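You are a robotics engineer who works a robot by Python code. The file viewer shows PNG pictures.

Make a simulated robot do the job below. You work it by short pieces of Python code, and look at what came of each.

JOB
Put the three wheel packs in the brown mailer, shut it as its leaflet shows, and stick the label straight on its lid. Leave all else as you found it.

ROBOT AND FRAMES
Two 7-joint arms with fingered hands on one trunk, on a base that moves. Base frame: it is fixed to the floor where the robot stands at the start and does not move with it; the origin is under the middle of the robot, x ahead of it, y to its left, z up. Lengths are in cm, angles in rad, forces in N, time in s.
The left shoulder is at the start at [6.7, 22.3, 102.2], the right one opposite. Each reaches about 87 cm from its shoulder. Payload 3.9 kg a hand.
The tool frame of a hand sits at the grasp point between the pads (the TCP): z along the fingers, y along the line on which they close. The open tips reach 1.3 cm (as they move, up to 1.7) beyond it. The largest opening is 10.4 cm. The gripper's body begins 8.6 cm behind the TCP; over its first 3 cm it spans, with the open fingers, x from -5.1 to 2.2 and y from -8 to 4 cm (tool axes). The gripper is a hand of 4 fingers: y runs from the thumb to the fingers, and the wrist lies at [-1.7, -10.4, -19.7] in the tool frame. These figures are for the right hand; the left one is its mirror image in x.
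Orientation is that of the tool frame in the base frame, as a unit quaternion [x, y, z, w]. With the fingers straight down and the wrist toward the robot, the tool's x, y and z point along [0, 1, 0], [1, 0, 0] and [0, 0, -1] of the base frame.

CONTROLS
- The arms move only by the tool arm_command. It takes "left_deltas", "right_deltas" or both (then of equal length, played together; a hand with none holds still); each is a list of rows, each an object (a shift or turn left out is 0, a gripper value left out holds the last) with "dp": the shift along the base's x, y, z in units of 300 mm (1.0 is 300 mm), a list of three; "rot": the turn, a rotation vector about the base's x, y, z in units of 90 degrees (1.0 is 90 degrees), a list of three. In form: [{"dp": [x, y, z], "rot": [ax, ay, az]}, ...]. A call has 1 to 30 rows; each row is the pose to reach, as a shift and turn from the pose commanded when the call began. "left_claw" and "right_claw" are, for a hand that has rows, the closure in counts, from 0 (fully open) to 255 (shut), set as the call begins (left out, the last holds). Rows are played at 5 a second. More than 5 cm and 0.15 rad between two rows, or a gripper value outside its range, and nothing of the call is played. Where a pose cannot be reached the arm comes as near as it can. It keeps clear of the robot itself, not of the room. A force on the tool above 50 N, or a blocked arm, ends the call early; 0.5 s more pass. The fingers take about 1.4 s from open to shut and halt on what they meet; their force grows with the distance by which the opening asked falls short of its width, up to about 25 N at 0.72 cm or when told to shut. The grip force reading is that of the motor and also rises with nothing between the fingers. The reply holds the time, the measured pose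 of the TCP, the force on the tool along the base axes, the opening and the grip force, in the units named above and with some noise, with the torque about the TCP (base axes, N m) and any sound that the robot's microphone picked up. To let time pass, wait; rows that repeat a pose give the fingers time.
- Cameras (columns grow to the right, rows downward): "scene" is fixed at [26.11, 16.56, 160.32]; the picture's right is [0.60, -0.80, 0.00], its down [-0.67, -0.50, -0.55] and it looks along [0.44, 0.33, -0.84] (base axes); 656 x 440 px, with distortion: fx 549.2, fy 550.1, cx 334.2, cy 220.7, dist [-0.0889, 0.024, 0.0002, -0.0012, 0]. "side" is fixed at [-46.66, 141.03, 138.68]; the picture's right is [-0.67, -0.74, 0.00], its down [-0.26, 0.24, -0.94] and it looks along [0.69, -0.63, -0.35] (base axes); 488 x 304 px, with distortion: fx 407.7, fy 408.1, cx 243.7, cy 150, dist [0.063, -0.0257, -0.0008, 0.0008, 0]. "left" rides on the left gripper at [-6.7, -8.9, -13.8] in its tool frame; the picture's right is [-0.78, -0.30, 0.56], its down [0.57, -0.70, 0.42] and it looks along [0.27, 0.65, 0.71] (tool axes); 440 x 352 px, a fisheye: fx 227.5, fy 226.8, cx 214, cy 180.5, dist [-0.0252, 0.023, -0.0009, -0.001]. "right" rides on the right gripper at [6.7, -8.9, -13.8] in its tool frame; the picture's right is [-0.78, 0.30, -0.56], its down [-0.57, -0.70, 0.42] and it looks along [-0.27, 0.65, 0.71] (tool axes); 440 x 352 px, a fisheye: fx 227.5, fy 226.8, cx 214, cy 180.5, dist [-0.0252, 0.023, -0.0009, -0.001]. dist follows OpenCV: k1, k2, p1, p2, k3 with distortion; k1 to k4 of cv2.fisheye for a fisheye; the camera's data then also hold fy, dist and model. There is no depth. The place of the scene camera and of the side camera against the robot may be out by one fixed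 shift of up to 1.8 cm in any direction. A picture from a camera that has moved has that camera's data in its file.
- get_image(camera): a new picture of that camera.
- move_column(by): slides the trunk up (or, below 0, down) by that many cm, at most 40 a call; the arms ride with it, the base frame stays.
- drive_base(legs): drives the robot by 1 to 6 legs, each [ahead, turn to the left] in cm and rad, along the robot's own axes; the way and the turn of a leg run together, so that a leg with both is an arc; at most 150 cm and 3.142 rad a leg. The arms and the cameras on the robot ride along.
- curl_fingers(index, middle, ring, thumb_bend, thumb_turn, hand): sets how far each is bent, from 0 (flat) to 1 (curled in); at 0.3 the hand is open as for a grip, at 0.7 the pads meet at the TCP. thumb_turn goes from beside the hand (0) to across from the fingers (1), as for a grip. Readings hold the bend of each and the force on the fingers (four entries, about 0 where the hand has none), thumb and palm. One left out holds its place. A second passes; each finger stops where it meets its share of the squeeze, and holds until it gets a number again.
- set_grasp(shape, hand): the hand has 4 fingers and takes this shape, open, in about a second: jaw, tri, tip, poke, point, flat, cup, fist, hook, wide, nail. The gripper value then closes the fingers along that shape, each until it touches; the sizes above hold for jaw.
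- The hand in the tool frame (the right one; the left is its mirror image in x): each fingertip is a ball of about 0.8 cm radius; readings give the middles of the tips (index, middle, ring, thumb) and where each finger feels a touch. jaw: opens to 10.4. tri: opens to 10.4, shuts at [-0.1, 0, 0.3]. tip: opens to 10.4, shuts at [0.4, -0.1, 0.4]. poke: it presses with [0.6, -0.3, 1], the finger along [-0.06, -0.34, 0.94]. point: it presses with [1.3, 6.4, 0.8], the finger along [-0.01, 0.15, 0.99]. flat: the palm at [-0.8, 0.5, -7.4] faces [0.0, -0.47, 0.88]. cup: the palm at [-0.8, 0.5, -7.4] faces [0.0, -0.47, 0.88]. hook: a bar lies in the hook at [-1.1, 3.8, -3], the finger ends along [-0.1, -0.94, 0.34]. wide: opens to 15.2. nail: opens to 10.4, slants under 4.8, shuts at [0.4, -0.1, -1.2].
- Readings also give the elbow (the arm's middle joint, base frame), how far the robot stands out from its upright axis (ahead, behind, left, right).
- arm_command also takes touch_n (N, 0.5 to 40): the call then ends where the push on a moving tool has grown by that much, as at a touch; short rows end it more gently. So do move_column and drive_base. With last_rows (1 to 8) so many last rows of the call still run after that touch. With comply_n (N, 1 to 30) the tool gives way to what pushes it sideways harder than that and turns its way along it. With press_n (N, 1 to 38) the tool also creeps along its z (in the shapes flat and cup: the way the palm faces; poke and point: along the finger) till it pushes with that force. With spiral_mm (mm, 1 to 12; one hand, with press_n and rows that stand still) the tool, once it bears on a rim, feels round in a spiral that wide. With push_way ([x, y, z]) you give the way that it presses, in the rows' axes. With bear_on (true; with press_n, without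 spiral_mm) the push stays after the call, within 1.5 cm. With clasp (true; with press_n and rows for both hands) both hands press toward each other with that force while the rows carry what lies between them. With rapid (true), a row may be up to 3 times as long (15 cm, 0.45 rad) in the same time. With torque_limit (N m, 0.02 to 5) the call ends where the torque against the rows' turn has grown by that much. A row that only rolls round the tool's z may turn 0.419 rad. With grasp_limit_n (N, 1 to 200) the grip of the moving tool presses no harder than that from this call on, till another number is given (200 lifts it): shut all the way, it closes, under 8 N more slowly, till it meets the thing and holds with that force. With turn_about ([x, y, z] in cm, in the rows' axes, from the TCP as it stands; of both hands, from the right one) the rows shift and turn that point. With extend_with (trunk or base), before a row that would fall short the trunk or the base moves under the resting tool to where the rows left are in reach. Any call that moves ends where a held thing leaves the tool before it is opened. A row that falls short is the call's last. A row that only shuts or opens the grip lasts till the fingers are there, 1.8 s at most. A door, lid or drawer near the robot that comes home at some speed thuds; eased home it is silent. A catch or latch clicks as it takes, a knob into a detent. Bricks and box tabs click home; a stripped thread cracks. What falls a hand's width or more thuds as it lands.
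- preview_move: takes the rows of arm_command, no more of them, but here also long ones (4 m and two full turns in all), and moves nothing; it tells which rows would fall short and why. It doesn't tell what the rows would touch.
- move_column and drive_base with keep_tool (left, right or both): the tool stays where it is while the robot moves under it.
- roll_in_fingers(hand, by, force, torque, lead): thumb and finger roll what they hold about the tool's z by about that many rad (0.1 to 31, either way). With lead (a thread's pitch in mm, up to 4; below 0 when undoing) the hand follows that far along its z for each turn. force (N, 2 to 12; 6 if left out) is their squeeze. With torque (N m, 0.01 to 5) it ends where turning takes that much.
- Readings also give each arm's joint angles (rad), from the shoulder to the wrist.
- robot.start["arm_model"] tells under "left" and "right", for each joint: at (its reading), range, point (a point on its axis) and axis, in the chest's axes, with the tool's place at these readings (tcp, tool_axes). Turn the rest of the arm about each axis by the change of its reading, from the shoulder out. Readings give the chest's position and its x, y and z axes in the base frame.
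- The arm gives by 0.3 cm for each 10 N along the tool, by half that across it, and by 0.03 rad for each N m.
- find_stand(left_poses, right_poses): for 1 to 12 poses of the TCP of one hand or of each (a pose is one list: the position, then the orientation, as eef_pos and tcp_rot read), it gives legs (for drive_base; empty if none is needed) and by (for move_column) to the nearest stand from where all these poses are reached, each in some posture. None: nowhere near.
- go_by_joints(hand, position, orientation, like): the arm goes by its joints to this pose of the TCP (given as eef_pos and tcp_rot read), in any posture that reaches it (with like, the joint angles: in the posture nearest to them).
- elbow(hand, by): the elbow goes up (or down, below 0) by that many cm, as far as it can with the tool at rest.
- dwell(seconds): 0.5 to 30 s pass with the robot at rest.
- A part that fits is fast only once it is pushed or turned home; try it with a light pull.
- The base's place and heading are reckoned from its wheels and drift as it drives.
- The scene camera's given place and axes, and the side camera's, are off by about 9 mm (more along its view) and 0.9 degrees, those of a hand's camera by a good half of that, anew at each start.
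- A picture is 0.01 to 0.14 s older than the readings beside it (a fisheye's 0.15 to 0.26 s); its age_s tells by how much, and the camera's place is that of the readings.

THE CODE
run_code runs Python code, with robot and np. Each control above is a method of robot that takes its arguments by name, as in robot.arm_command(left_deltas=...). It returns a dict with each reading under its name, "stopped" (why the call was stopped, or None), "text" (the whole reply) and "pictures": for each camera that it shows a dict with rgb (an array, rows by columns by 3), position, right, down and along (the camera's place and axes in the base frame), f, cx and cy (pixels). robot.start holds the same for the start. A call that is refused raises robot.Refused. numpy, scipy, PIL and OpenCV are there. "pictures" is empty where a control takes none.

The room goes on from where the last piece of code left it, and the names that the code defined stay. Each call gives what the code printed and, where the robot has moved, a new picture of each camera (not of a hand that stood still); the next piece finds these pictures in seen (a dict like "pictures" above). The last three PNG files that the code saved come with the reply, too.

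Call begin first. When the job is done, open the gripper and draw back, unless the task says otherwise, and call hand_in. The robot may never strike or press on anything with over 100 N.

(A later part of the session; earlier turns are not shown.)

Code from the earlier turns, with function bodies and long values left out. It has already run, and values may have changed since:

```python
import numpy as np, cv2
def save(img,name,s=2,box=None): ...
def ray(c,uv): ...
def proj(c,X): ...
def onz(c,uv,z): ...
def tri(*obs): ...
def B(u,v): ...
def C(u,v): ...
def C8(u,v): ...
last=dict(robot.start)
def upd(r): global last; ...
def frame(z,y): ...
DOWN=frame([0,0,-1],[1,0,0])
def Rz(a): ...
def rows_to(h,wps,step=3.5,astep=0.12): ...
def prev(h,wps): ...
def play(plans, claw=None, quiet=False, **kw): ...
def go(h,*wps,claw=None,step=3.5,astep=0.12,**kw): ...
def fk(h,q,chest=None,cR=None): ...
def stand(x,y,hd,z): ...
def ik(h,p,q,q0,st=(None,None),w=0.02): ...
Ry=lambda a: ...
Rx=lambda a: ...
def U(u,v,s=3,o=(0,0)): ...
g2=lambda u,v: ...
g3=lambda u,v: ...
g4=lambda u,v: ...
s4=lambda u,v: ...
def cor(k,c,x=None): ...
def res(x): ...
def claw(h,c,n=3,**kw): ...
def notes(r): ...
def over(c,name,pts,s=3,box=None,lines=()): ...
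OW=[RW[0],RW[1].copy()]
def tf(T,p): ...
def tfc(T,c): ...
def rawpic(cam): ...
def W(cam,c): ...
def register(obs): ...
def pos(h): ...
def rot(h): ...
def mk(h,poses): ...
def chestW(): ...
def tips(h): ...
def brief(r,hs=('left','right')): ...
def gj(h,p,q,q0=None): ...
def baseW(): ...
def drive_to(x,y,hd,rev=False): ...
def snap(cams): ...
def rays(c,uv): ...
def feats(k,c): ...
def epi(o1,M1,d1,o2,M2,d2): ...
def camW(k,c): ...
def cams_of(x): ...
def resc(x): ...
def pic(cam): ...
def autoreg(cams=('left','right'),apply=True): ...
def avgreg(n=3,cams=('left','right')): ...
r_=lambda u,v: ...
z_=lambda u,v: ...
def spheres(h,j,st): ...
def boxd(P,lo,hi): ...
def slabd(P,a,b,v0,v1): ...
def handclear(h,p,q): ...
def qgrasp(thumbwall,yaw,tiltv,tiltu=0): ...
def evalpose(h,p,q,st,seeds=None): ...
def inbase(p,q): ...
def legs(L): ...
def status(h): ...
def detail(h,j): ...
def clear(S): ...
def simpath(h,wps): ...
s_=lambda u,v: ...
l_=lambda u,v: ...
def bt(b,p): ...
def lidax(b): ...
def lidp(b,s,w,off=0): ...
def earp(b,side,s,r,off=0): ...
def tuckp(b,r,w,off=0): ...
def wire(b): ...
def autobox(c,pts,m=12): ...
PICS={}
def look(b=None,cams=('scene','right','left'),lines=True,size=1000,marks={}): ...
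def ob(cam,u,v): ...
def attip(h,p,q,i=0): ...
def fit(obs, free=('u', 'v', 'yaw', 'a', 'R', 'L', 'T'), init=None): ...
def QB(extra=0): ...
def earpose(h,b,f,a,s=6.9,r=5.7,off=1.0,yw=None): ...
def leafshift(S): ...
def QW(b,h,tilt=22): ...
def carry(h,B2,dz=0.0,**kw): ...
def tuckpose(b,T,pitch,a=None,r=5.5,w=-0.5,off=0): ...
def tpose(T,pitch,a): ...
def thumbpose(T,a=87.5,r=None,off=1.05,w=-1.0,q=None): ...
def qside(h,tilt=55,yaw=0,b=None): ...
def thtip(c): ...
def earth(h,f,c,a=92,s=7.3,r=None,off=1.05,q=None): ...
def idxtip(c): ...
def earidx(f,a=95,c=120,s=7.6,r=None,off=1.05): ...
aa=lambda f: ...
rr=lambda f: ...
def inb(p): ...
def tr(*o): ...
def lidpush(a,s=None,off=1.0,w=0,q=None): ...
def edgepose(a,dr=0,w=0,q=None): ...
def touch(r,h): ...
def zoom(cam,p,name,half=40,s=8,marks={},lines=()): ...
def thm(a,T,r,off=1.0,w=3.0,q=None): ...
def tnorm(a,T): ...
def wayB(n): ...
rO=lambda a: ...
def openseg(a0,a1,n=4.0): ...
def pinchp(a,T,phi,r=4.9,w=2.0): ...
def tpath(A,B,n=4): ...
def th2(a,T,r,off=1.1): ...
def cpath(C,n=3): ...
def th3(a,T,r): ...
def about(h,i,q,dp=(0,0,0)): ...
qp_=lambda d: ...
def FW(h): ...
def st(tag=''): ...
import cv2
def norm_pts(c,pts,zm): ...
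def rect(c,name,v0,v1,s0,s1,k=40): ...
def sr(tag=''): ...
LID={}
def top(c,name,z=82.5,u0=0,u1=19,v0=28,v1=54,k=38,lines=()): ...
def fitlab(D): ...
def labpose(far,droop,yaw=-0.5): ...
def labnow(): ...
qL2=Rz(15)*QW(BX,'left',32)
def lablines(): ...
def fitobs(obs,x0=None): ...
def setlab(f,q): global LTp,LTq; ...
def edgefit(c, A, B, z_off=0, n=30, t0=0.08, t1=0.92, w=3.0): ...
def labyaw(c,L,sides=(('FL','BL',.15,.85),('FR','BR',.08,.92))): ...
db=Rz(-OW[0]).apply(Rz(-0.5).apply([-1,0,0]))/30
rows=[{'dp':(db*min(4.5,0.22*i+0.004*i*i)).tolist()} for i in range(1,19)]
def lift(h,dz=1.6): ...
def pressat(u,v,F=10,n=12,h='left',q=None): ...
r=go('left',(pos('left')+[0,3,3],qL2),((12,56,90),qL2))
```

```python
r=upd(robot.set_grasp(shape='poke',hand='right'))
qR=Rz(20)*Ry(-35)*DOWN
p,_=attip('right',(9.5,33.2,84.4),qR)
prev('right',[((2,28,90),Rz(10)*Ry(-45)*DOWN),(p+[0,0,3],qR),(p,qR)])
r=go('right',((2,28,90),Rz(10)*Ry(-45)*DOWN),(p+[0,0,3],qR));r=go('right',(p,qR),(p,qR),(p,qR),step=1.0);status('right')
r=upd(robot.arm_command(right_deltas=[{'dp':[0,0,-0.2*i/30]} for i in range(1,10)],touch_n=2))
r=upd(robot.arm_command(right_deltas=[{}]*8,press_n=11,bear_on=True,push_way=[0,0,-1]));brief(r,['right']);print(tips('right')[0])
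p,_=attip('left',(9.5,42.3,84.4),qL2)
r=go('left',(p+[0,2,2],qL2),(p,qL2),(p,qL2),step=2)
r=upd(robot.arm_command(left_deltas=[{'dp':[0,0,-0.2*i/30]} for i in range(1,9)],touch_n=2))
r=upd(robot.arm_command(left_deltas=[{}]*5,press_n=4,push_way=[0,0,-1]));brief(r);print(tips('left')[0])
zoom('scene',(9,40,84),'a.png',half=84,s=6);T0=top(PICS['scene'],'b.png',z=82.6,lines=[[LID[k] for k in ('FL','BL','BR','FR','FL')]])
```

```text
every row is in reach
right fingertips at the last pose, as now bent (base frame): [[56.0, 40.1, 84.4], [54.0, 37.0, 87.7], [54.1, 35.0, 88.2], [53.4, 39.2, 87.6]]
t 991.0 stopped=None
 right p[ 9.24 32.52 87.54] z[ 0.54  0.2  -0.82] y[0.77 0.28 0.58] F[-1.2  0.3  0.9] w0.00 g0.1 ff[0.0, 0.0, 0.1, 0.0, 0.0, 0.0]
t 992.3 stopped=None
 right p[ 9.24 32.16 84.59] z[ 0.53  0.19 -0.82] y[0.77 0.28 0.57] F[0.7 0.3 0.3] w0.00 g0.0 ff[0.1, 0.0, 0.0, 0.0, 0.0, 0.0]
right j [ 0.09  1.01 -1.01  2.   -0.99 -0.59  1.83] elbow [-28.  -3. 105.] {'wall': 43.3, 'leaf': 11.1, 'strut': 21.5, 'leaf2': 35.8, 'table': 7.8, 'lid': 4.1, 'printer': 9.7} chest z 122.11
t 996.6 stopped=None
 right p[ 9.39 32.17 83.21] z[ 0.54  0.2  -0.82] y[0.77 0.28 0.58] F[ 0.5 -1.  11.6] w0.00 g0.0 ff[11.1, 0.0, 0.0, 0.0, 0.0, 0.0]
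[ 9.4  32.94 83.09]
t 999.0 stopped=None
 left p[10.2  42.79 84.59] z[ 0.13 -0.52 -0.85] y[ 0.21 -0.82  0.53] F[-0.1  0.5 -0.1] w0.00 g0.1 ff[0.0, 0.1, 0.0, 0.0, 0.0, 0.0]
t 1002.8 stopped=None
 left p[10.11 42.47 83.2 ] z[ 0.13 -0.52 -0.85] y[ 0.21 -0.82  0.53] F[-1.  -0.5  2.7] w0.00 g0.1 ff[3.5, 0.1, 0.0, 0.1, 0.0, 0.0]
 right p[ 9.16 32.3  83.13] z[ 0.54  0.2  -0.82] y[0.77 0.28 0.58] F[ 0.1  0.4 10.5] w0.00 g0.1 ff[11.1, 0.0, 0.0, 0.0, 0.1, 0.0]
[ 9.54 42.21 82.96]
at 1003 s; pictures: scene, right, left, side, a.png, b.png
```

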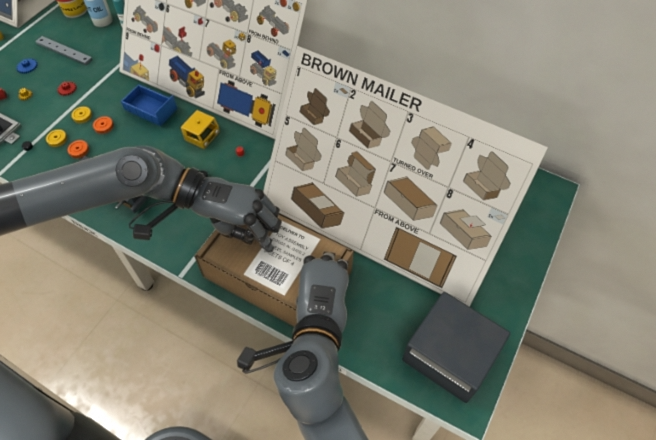

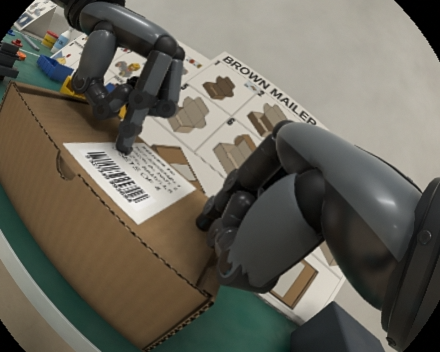

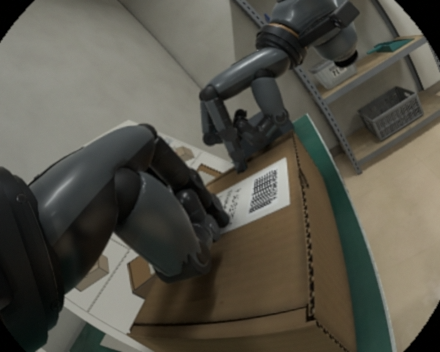

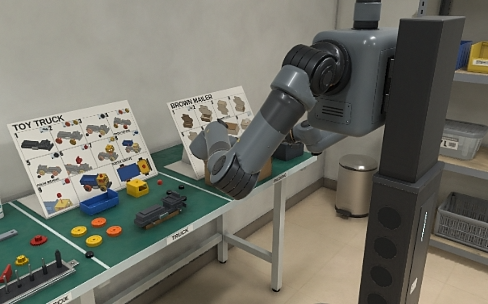

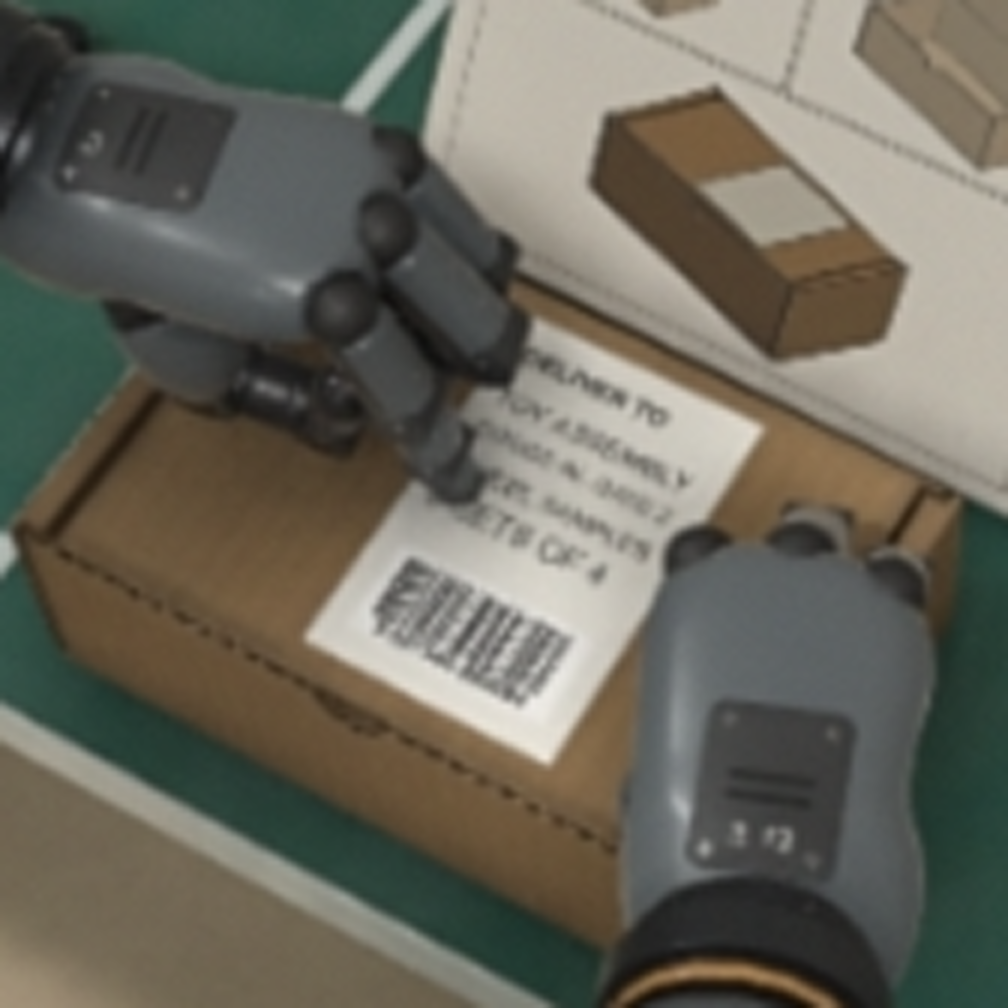

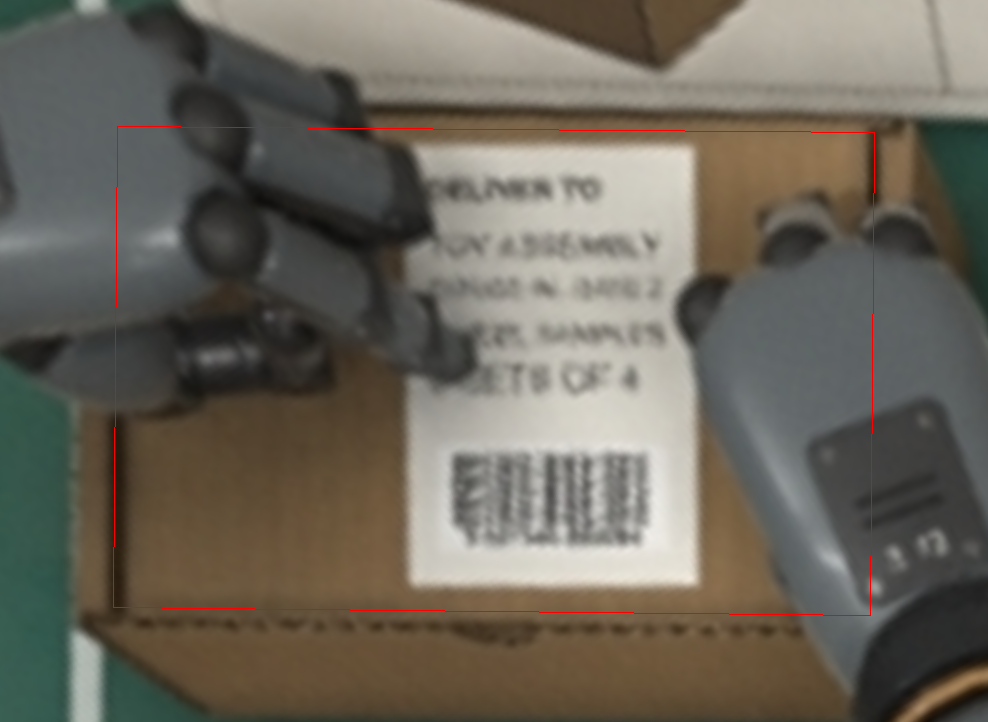

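```python
dv=Rz(-OW[0]).apply([0,-1,0])/30
r=upd(robot.arm_command(left_deltas=[{'dp':(dv*min(1.0,0.15*i)).tolist()} for i in range(1,10)],press_n=4,push_way=[0,0,-1]));brief(r);print(tips('left')[0])
zoom('scene',(9,40,84),'a.png',half=84,s=6);T1=top(PICS['scene'],'b.png',z=82.6,lines=[[LID[k] for k in ('FL','BL','BR','FR','FL')]])
def shift(A,B,box):
    x0,y0,x1,y1=box;a=cv2.cvtColor(A[y0:y1,x0:x1],cv2.COLOR_RGB2GRAY);b=cv2.cvtColor(B[y0-30:y1+30,x0-50:x1+50],cv2.COLOR_RGB2GRAY)
    m=cv2.matchTemplate(b,a,cv2.TM_CCOEFF_NORMED);_,mx,_,l=cv2.minMaxLoc(m);return round((l[0]-50)/38,2),round((l[1]-30)/38,2),round(mx,2)
print('label',shift(T0,T1,(395,430,710,600)),'box corner',shift(T0,T1,(60,560,200,680)))
```

```text
t 1005.0 stopped=None
 left p[10.16 41.68 83.31] z[ 0.14 -0.52 -0.85] y[ 0.21 -0.82  0.53] F[-0.7  1.6  5.6] w0.00 g0.0 ff[4.5, 0.0, 0.0, 0.1, 0.0, 0.1]
 right p[ 9.35 32.31 83.16] z[ 0.54  0.2  -0.82] y[0.77 0.28 0.58] F[ 1.6 -1.4 10.2] w0.00 g0.1 ff[10.8, 0.0, 0.0, 0.0, 0.0, 0.0]
[ 9.52 41.44 82.96]
label (0.0, 0.0, 1.0) box corner (0.0, 0.0, 1.0)
at 1005 s; pictures: scene, left, side, a.png, b.png
```

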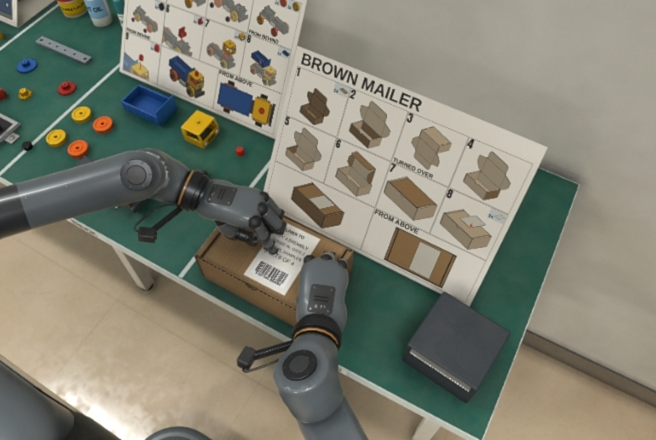

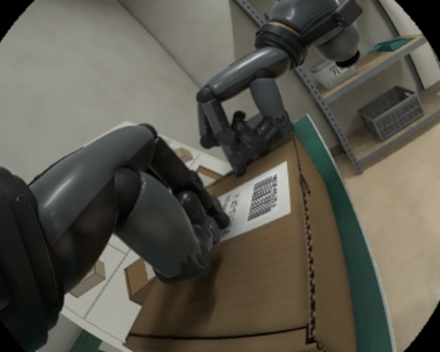

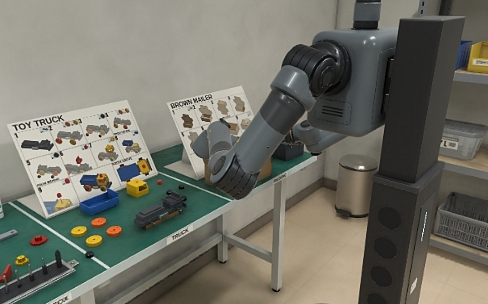

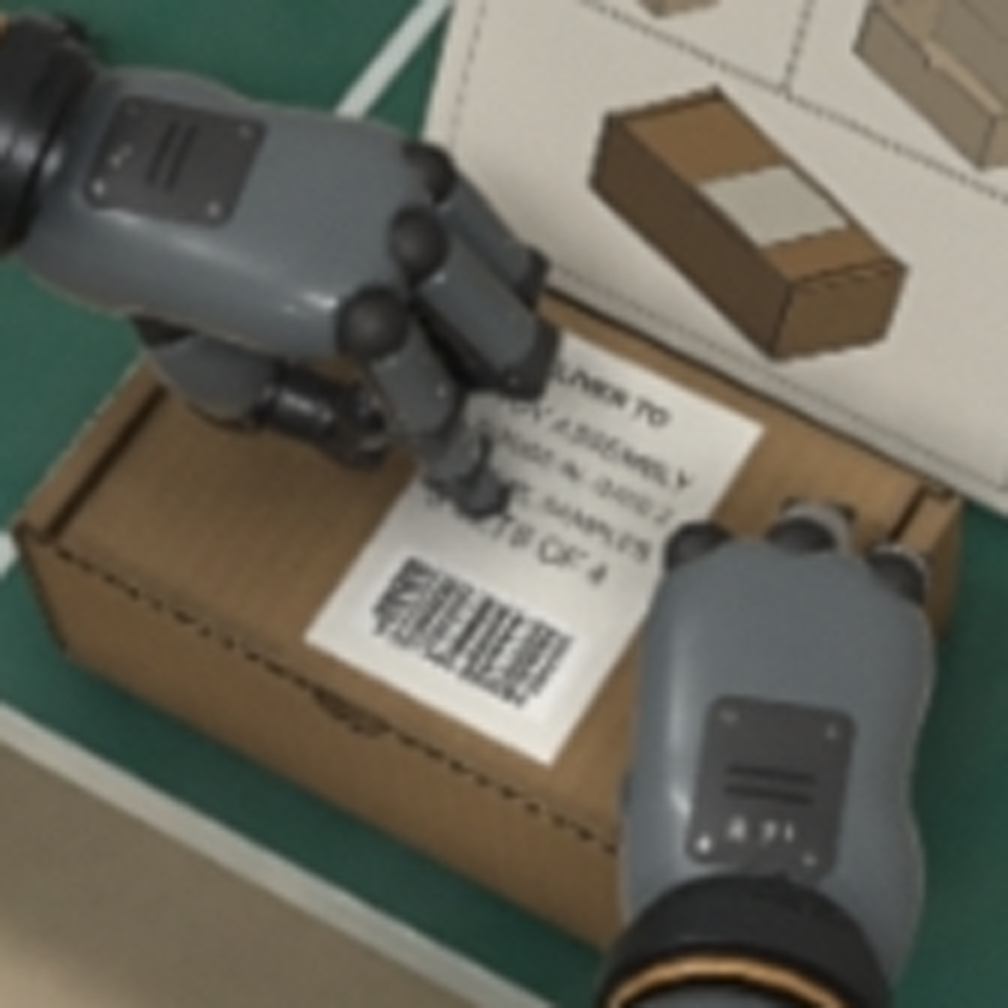

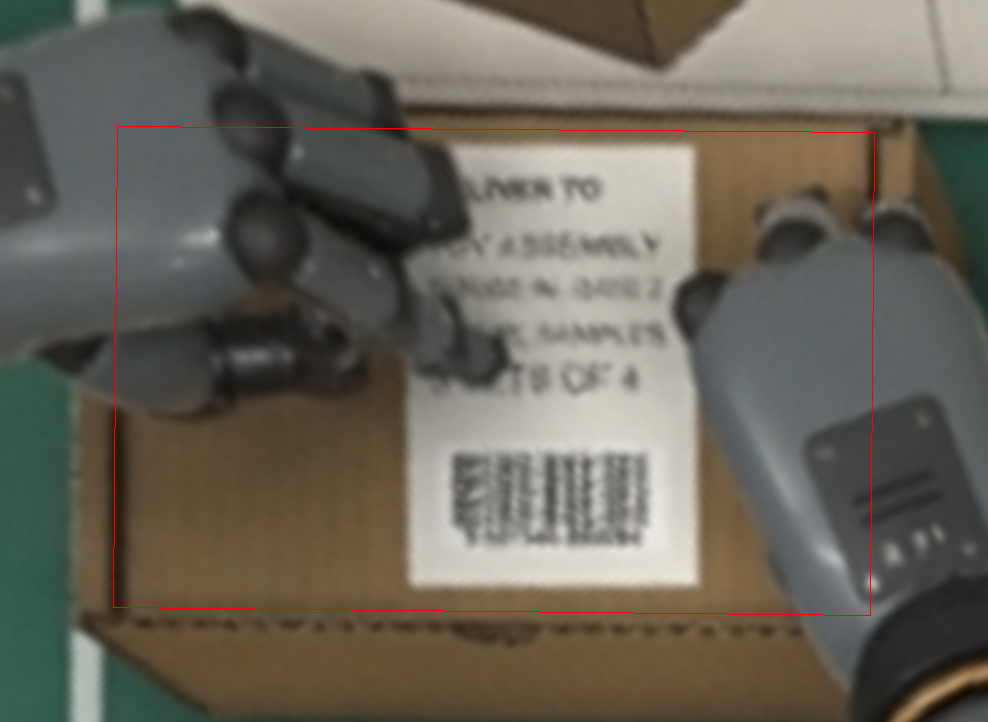

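```python
def rub(pts,F=5,step=0.5):
    t0=tips('left')[0].copy();cur=t0[:2];rows=[]
    for P in pts:
        P=np.array(P,float);n=int(np.ceil(np.linalg.norm(P-cur)/step))
        for i in range(1,n+1):
            d=cur+(P-cur)*i/n-t0[:2];rows.append({'dp':(Rz(-OW[0]).apply([d[0],d[1],0])/30).tolist()})
        cur=P
    r=upd(robot.arm_command(left_deltas=rows[:30],press_n=F,push_way=[0,0,-1]));print(len(rows),tips('left')[0],FW('left'),FW('right'),r['stopped'])
    T=top(pic('scene'),'b.png',z=82.6);s=shift(T0,T,(60,560,200,680));print('box corner',s,'label',shift(T0,T,(640,480,710,600)));return s
for pts in ([(4.9,41.6)],[(4.9,39.6),(9.5,39.6)],[(14.2,39.6)],[(14.2,41.8),(9.5,41.8)]):
    s=rub(pts)
    if s[2]>0.8 and max(abs(s[0]),abs(s[1]))>0.35: print('box moved');break
lift('left',2.0)
r=go('left',(pos('left')+[0,3,3],qL2),((11,57,91),qL2))
lift('right',2.6)
r=go('right',(pos('right')+[-2,-2,4],qR),((-3,24,93),Rz(8)*Ry(-35)*DOWN))
zoom('scene',(9,40,84),'a.png',half=84,s=6);zoom('right',(8,41,82),'c.png',half=90,s=5)
T2=top(PICS['scene'],'b.png',z=82.6,lines=[[LID[k] for k in ('FL','BL','BR','FR','FL')]])
```

```text
10 [ 5.18 41.27 82.83] [2.5 1.  4.3] [ 1.7 -0.4 11. ] None
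box corner (0.0, 0.0, 0.92) label (0.0, 0.03, 1.0)
14 [ 9.04 39.44 82.78] [-3.4  1.   6.6] [ 5.9  0.6 12.5] None
box corner (0.0, 0.0, 0.99) label (0.0, 0.03, 1.0)
11 [14.38 39.67 82.94] [-3.9  0.1  5.4] [ 3.7  2.1 11.7] None
box corner (0.0, 0.0, 0.99) label (0.0, 0.0, 1.0)
15 [ 9.71 41.7  82.95] [2.2 1.5 4.8] [ 3.5  2.  11.8] None
box corner (0.0, 0.03, 0.99) label (0.0, 0.13, 1.0)
t 1020.7 stopped=None
 left p[11.18 57.03 90.7 ] z[ 0.14 -0.51 -0.85] y[ 0.21 -0.82  0.53] F[-0.4  1.  -0.9] w0.00 g0.1 ff[0.1, 0.0, 0.1, 0.0, 0.0, 0.0]
t 1023.5 stopped=None
 right p[-2.95 23.91 92.92] z[ 0.57  0.08 -0.82] y[0.81 0.12 0.58] F[-0.   0.5  0.4] w0.00 g0.1 ff[0.0, 0.0, 0.0, 0.0, 0.0, 0.0]
at 1023 s; pictures: scene, right, left, side, a.png, c.png, b.png
```

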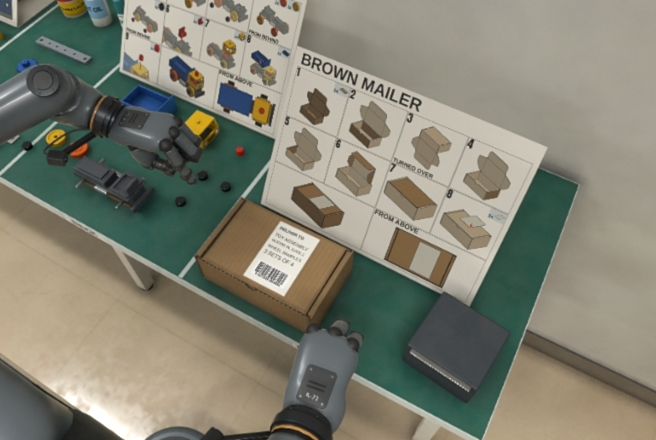

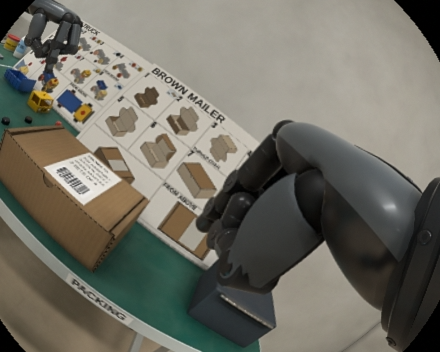

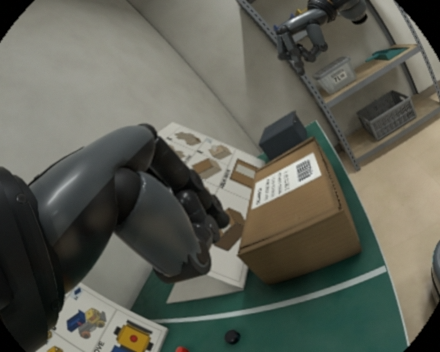

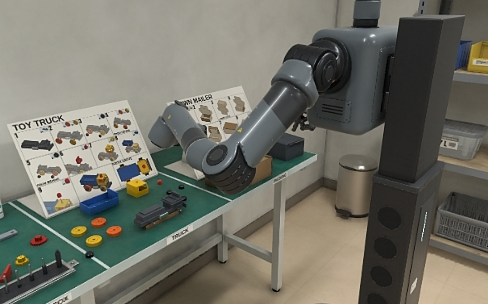

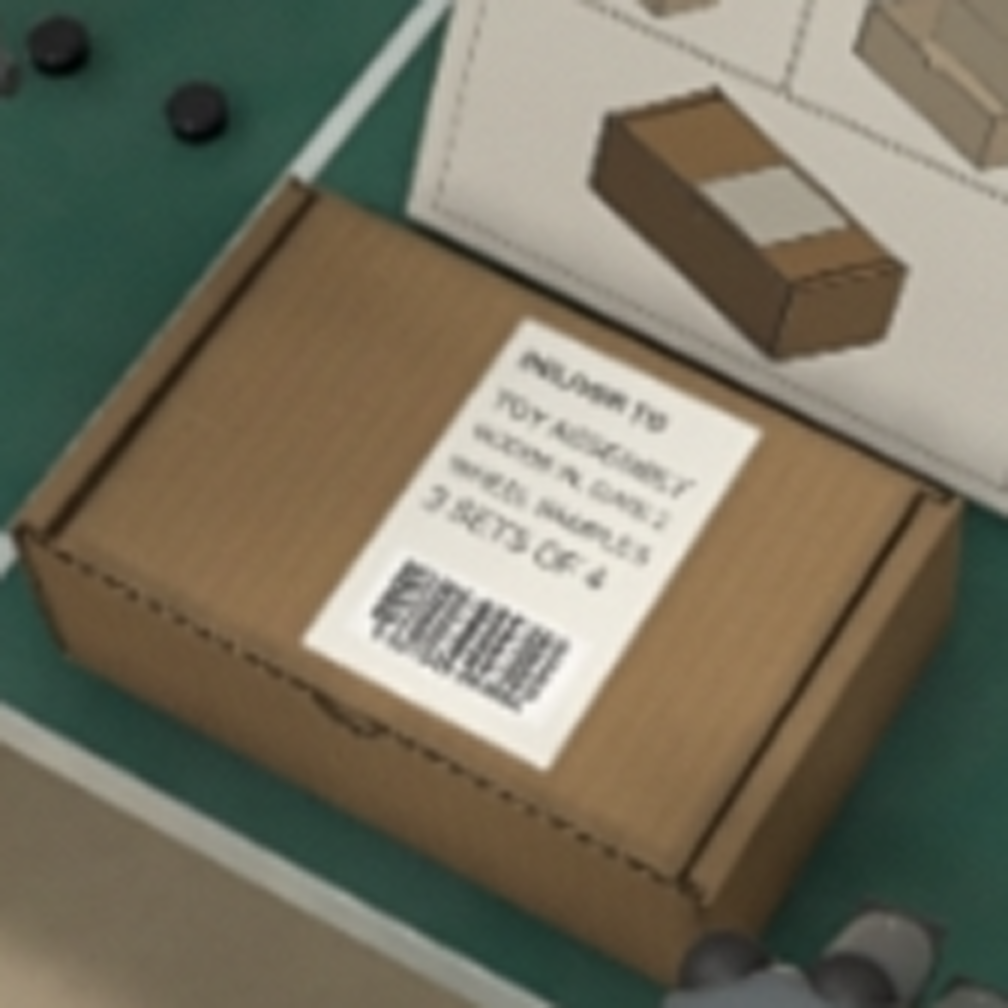

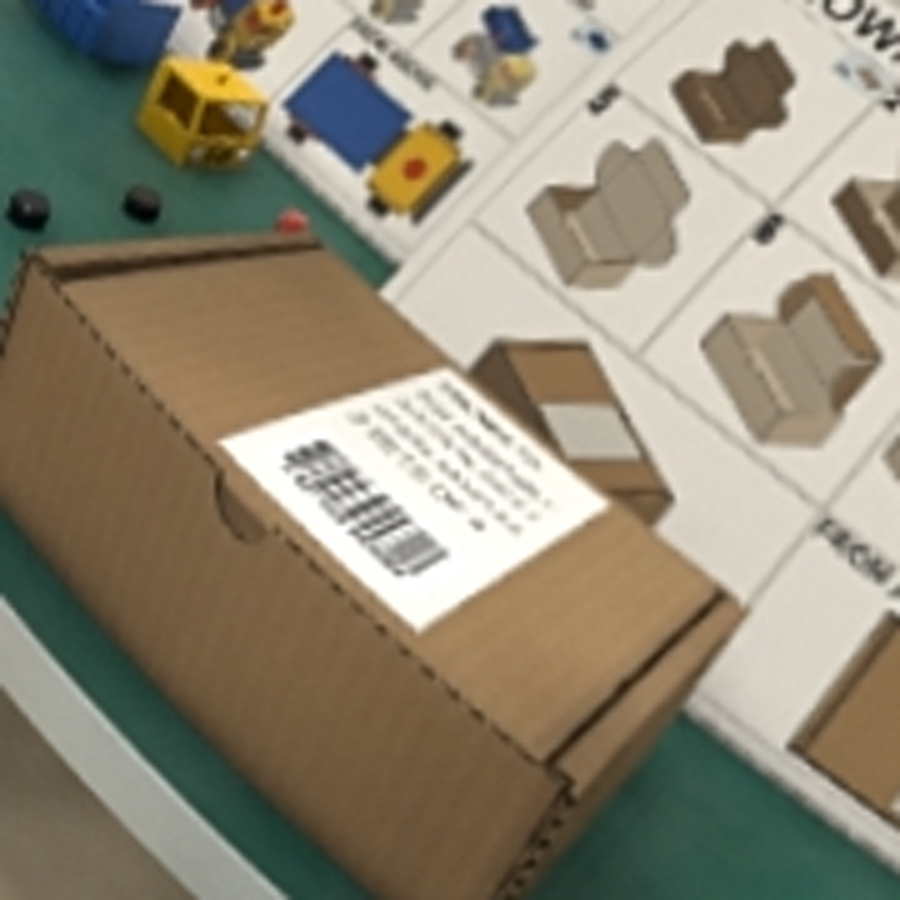

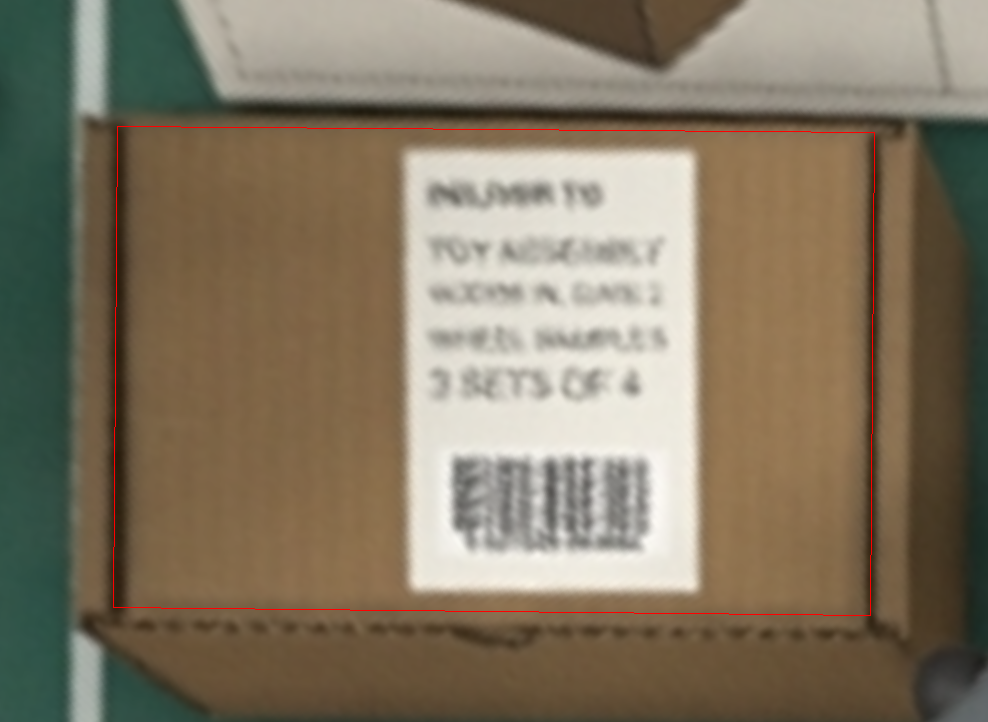

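```python
prev('left',[((6,64,98),Rz(-45)*Ry(-30)*DOWN),((-7,72,100),Rz(-20)*Ry(-40)*DOWN)])
prev('right',[((-8,12,99),Ry(-45)*DOWN)])
r=go('left',((6,64,98),Rz(-45)*Ry(-30)*DOWN),((-7,72,100),Rz(-20)*Ry(-40)*DOWN))
r=go('right',((-8,12,99),Ry(-45)*DOWN))
for h in ('left','right'): r=upd(robot.set_grasp(shape='jaw',hand=h))
r=upd(robot.dwell(seconds=10));brief(r)
S=pic('scene');S0=robot.start['pictures']['scene']['rgb']
save(np.vstack([S0,S['rgb']]),'a.png',1)
T3=top(S,'b.png',z=82.6);print('since hands left',shift(T2,T3,(395,430,710,600)))
L={'FL':np.array([3.5,43.2,82.4]),'BL':np.array([15.05,43.35,82.6]),'BR':np.array([15.05,35.7,82.6]),'FR':np.array([3.5,35.6,82.4])}
print(labyaw(S,L,sides=(('FL','BL',.1,.9),('FR','BR',.1,.9),('FR','FL',.1,.9),('BR','BL',.1,.9))))
print(leafshift(S))
S2=pic('side');save(np.vstack([robot.start['pictures']['side']['rgb'],S2['rgb']]),'c.png',2)
```

```text
left hand would fall short: row 2 (row 2: joint 1, 4 at its end (1 is at the shoulder); short by 6.6 cm and 0.192 rad; another posture of the arm reaches the last pose; with extend_with the robot looks for a place from which the rows are in reach)
left fingertips at the last pose, as now bent (base frame): [[34.3, 75.7, 100.0], [31.3, 78.2, 103.5], [31.0, 80.2, 103.8], [31.3, 76.3, 103.0]]
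every row is in reach
right fingertips at the last pose, as now bent (base frame): [[41.4, 17.6, 98.8], [38.1, 15.4, 101.9], [37.4, 13.4, 102.3], [38.1, 17.2, 101.5]]
t 1027.3 stopped=None
 left p[ -7.29  71.8  100.25] z[ 0.6  -0.22 -0.77] y[ 0.72 -0.26  0.64] F[ 0.5 -0.7 -0.3] w0.00 g0.0 ff[0.0, 0.0, 0.0, 0.1, 0.0, 0.1]
t 1028.8 stopped=None
 right p[-8.02 11.87 98.96] z[ 0.71  0.   -0.71] y[ 0.71 -0.    0.71] F[ 0.3 -0.  -0.5] w0.00 g0.0 ff[0.0, 0.0, 0.1, 0.0, 0.0, 0.0]
t 1041.2 stopped=None
 left p[ -7.17  71.75 100.34] z[ 0.6  -0.22 -0.77] y[ 0.72 -0.26  0.64] F[-0.1 -0.2  0.1] w9.56 g0.0 ff[0.1, 0.0, 0.0, 0.0, 0.1, 0.0]
 right p[-8.05 11.86 98.96] z[ 0.71  0.   -0.7 ] y[ 0.7  -0.    0.71] F[-0.1  0.3 -0.1] w9.51 g0.1 ff[0.0, 0.1, 0.0, 0.0, 0.1, 0.1]
since hands left (0.0, 0.0, 1.0)
[('FLBL', 0.26, [9.28, 43.35, 82.5]), ('FRBR', 0.2, [9.28, 35.71, 82.5]), ('FRFL', 89.94, [3.52, 39.41, 82.4]), ('BRBL', 89.83, [15.06, 39.53, 82.6])]
title 0.95 [ 3 -4] [1.06 0.04 0.  ]
p4 0.99 [ 1 -2] [ 0.46 -0.    0.  ]
None
at 1044 s; pictures: scene, right, left, side, a.png, b.png, c.png
```

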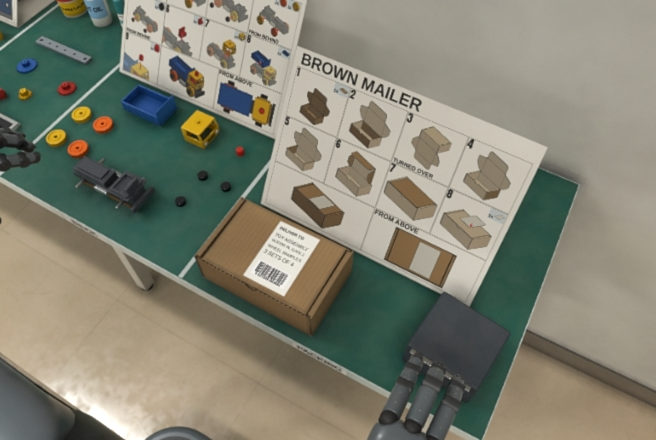

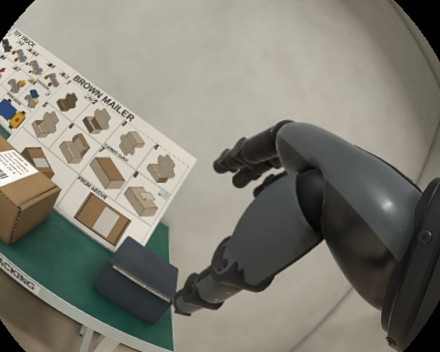

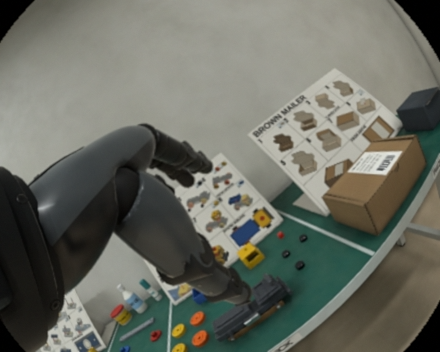

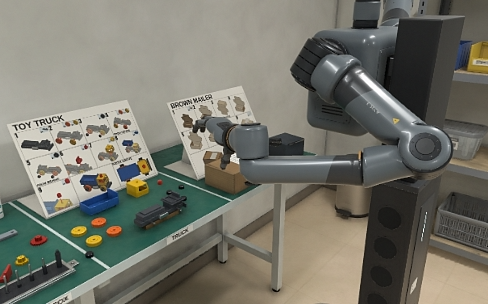

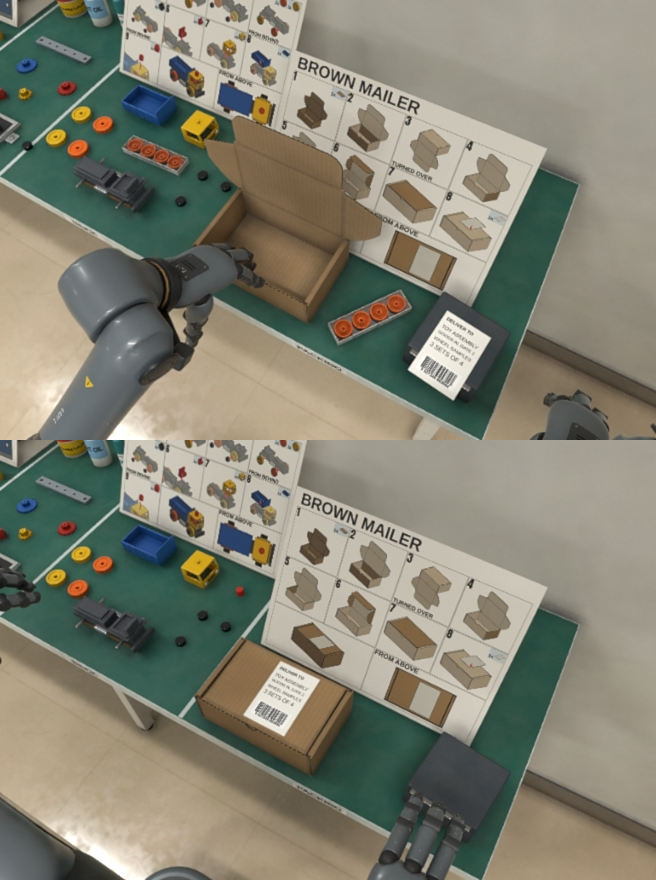

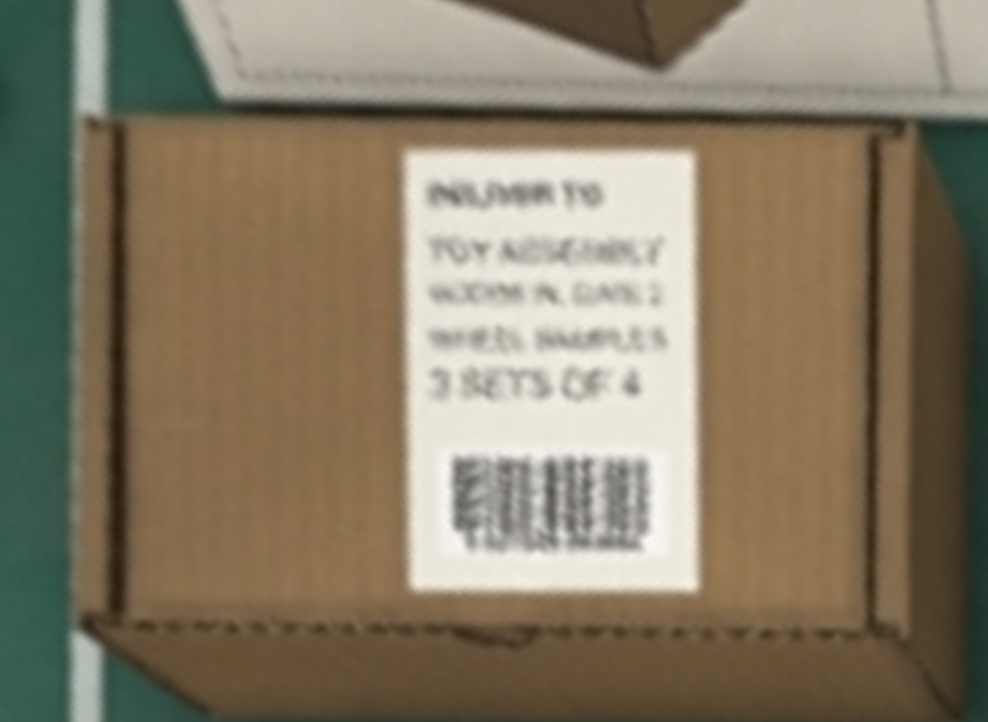

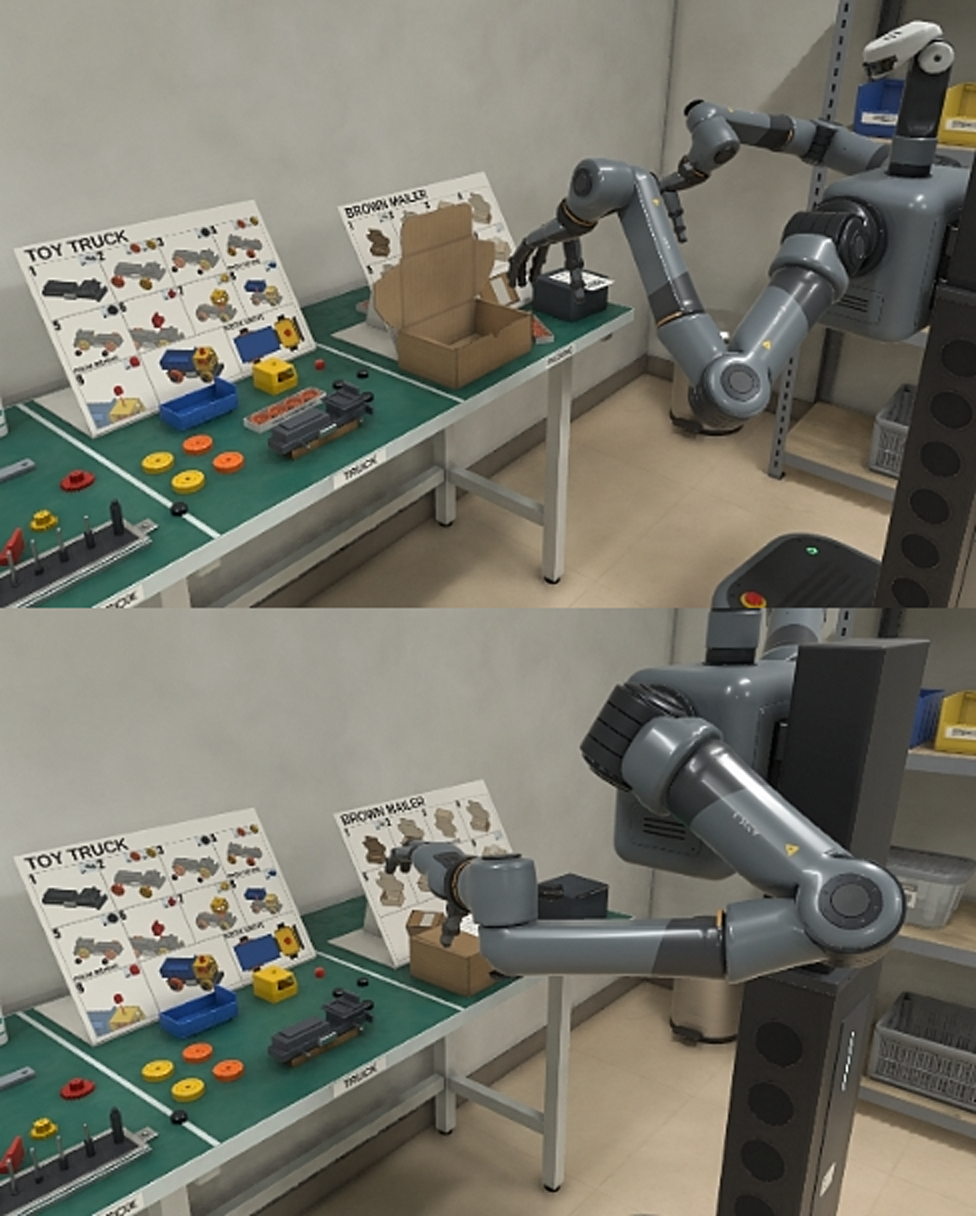

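Request:
hand_in()

```text
Handed in.
```

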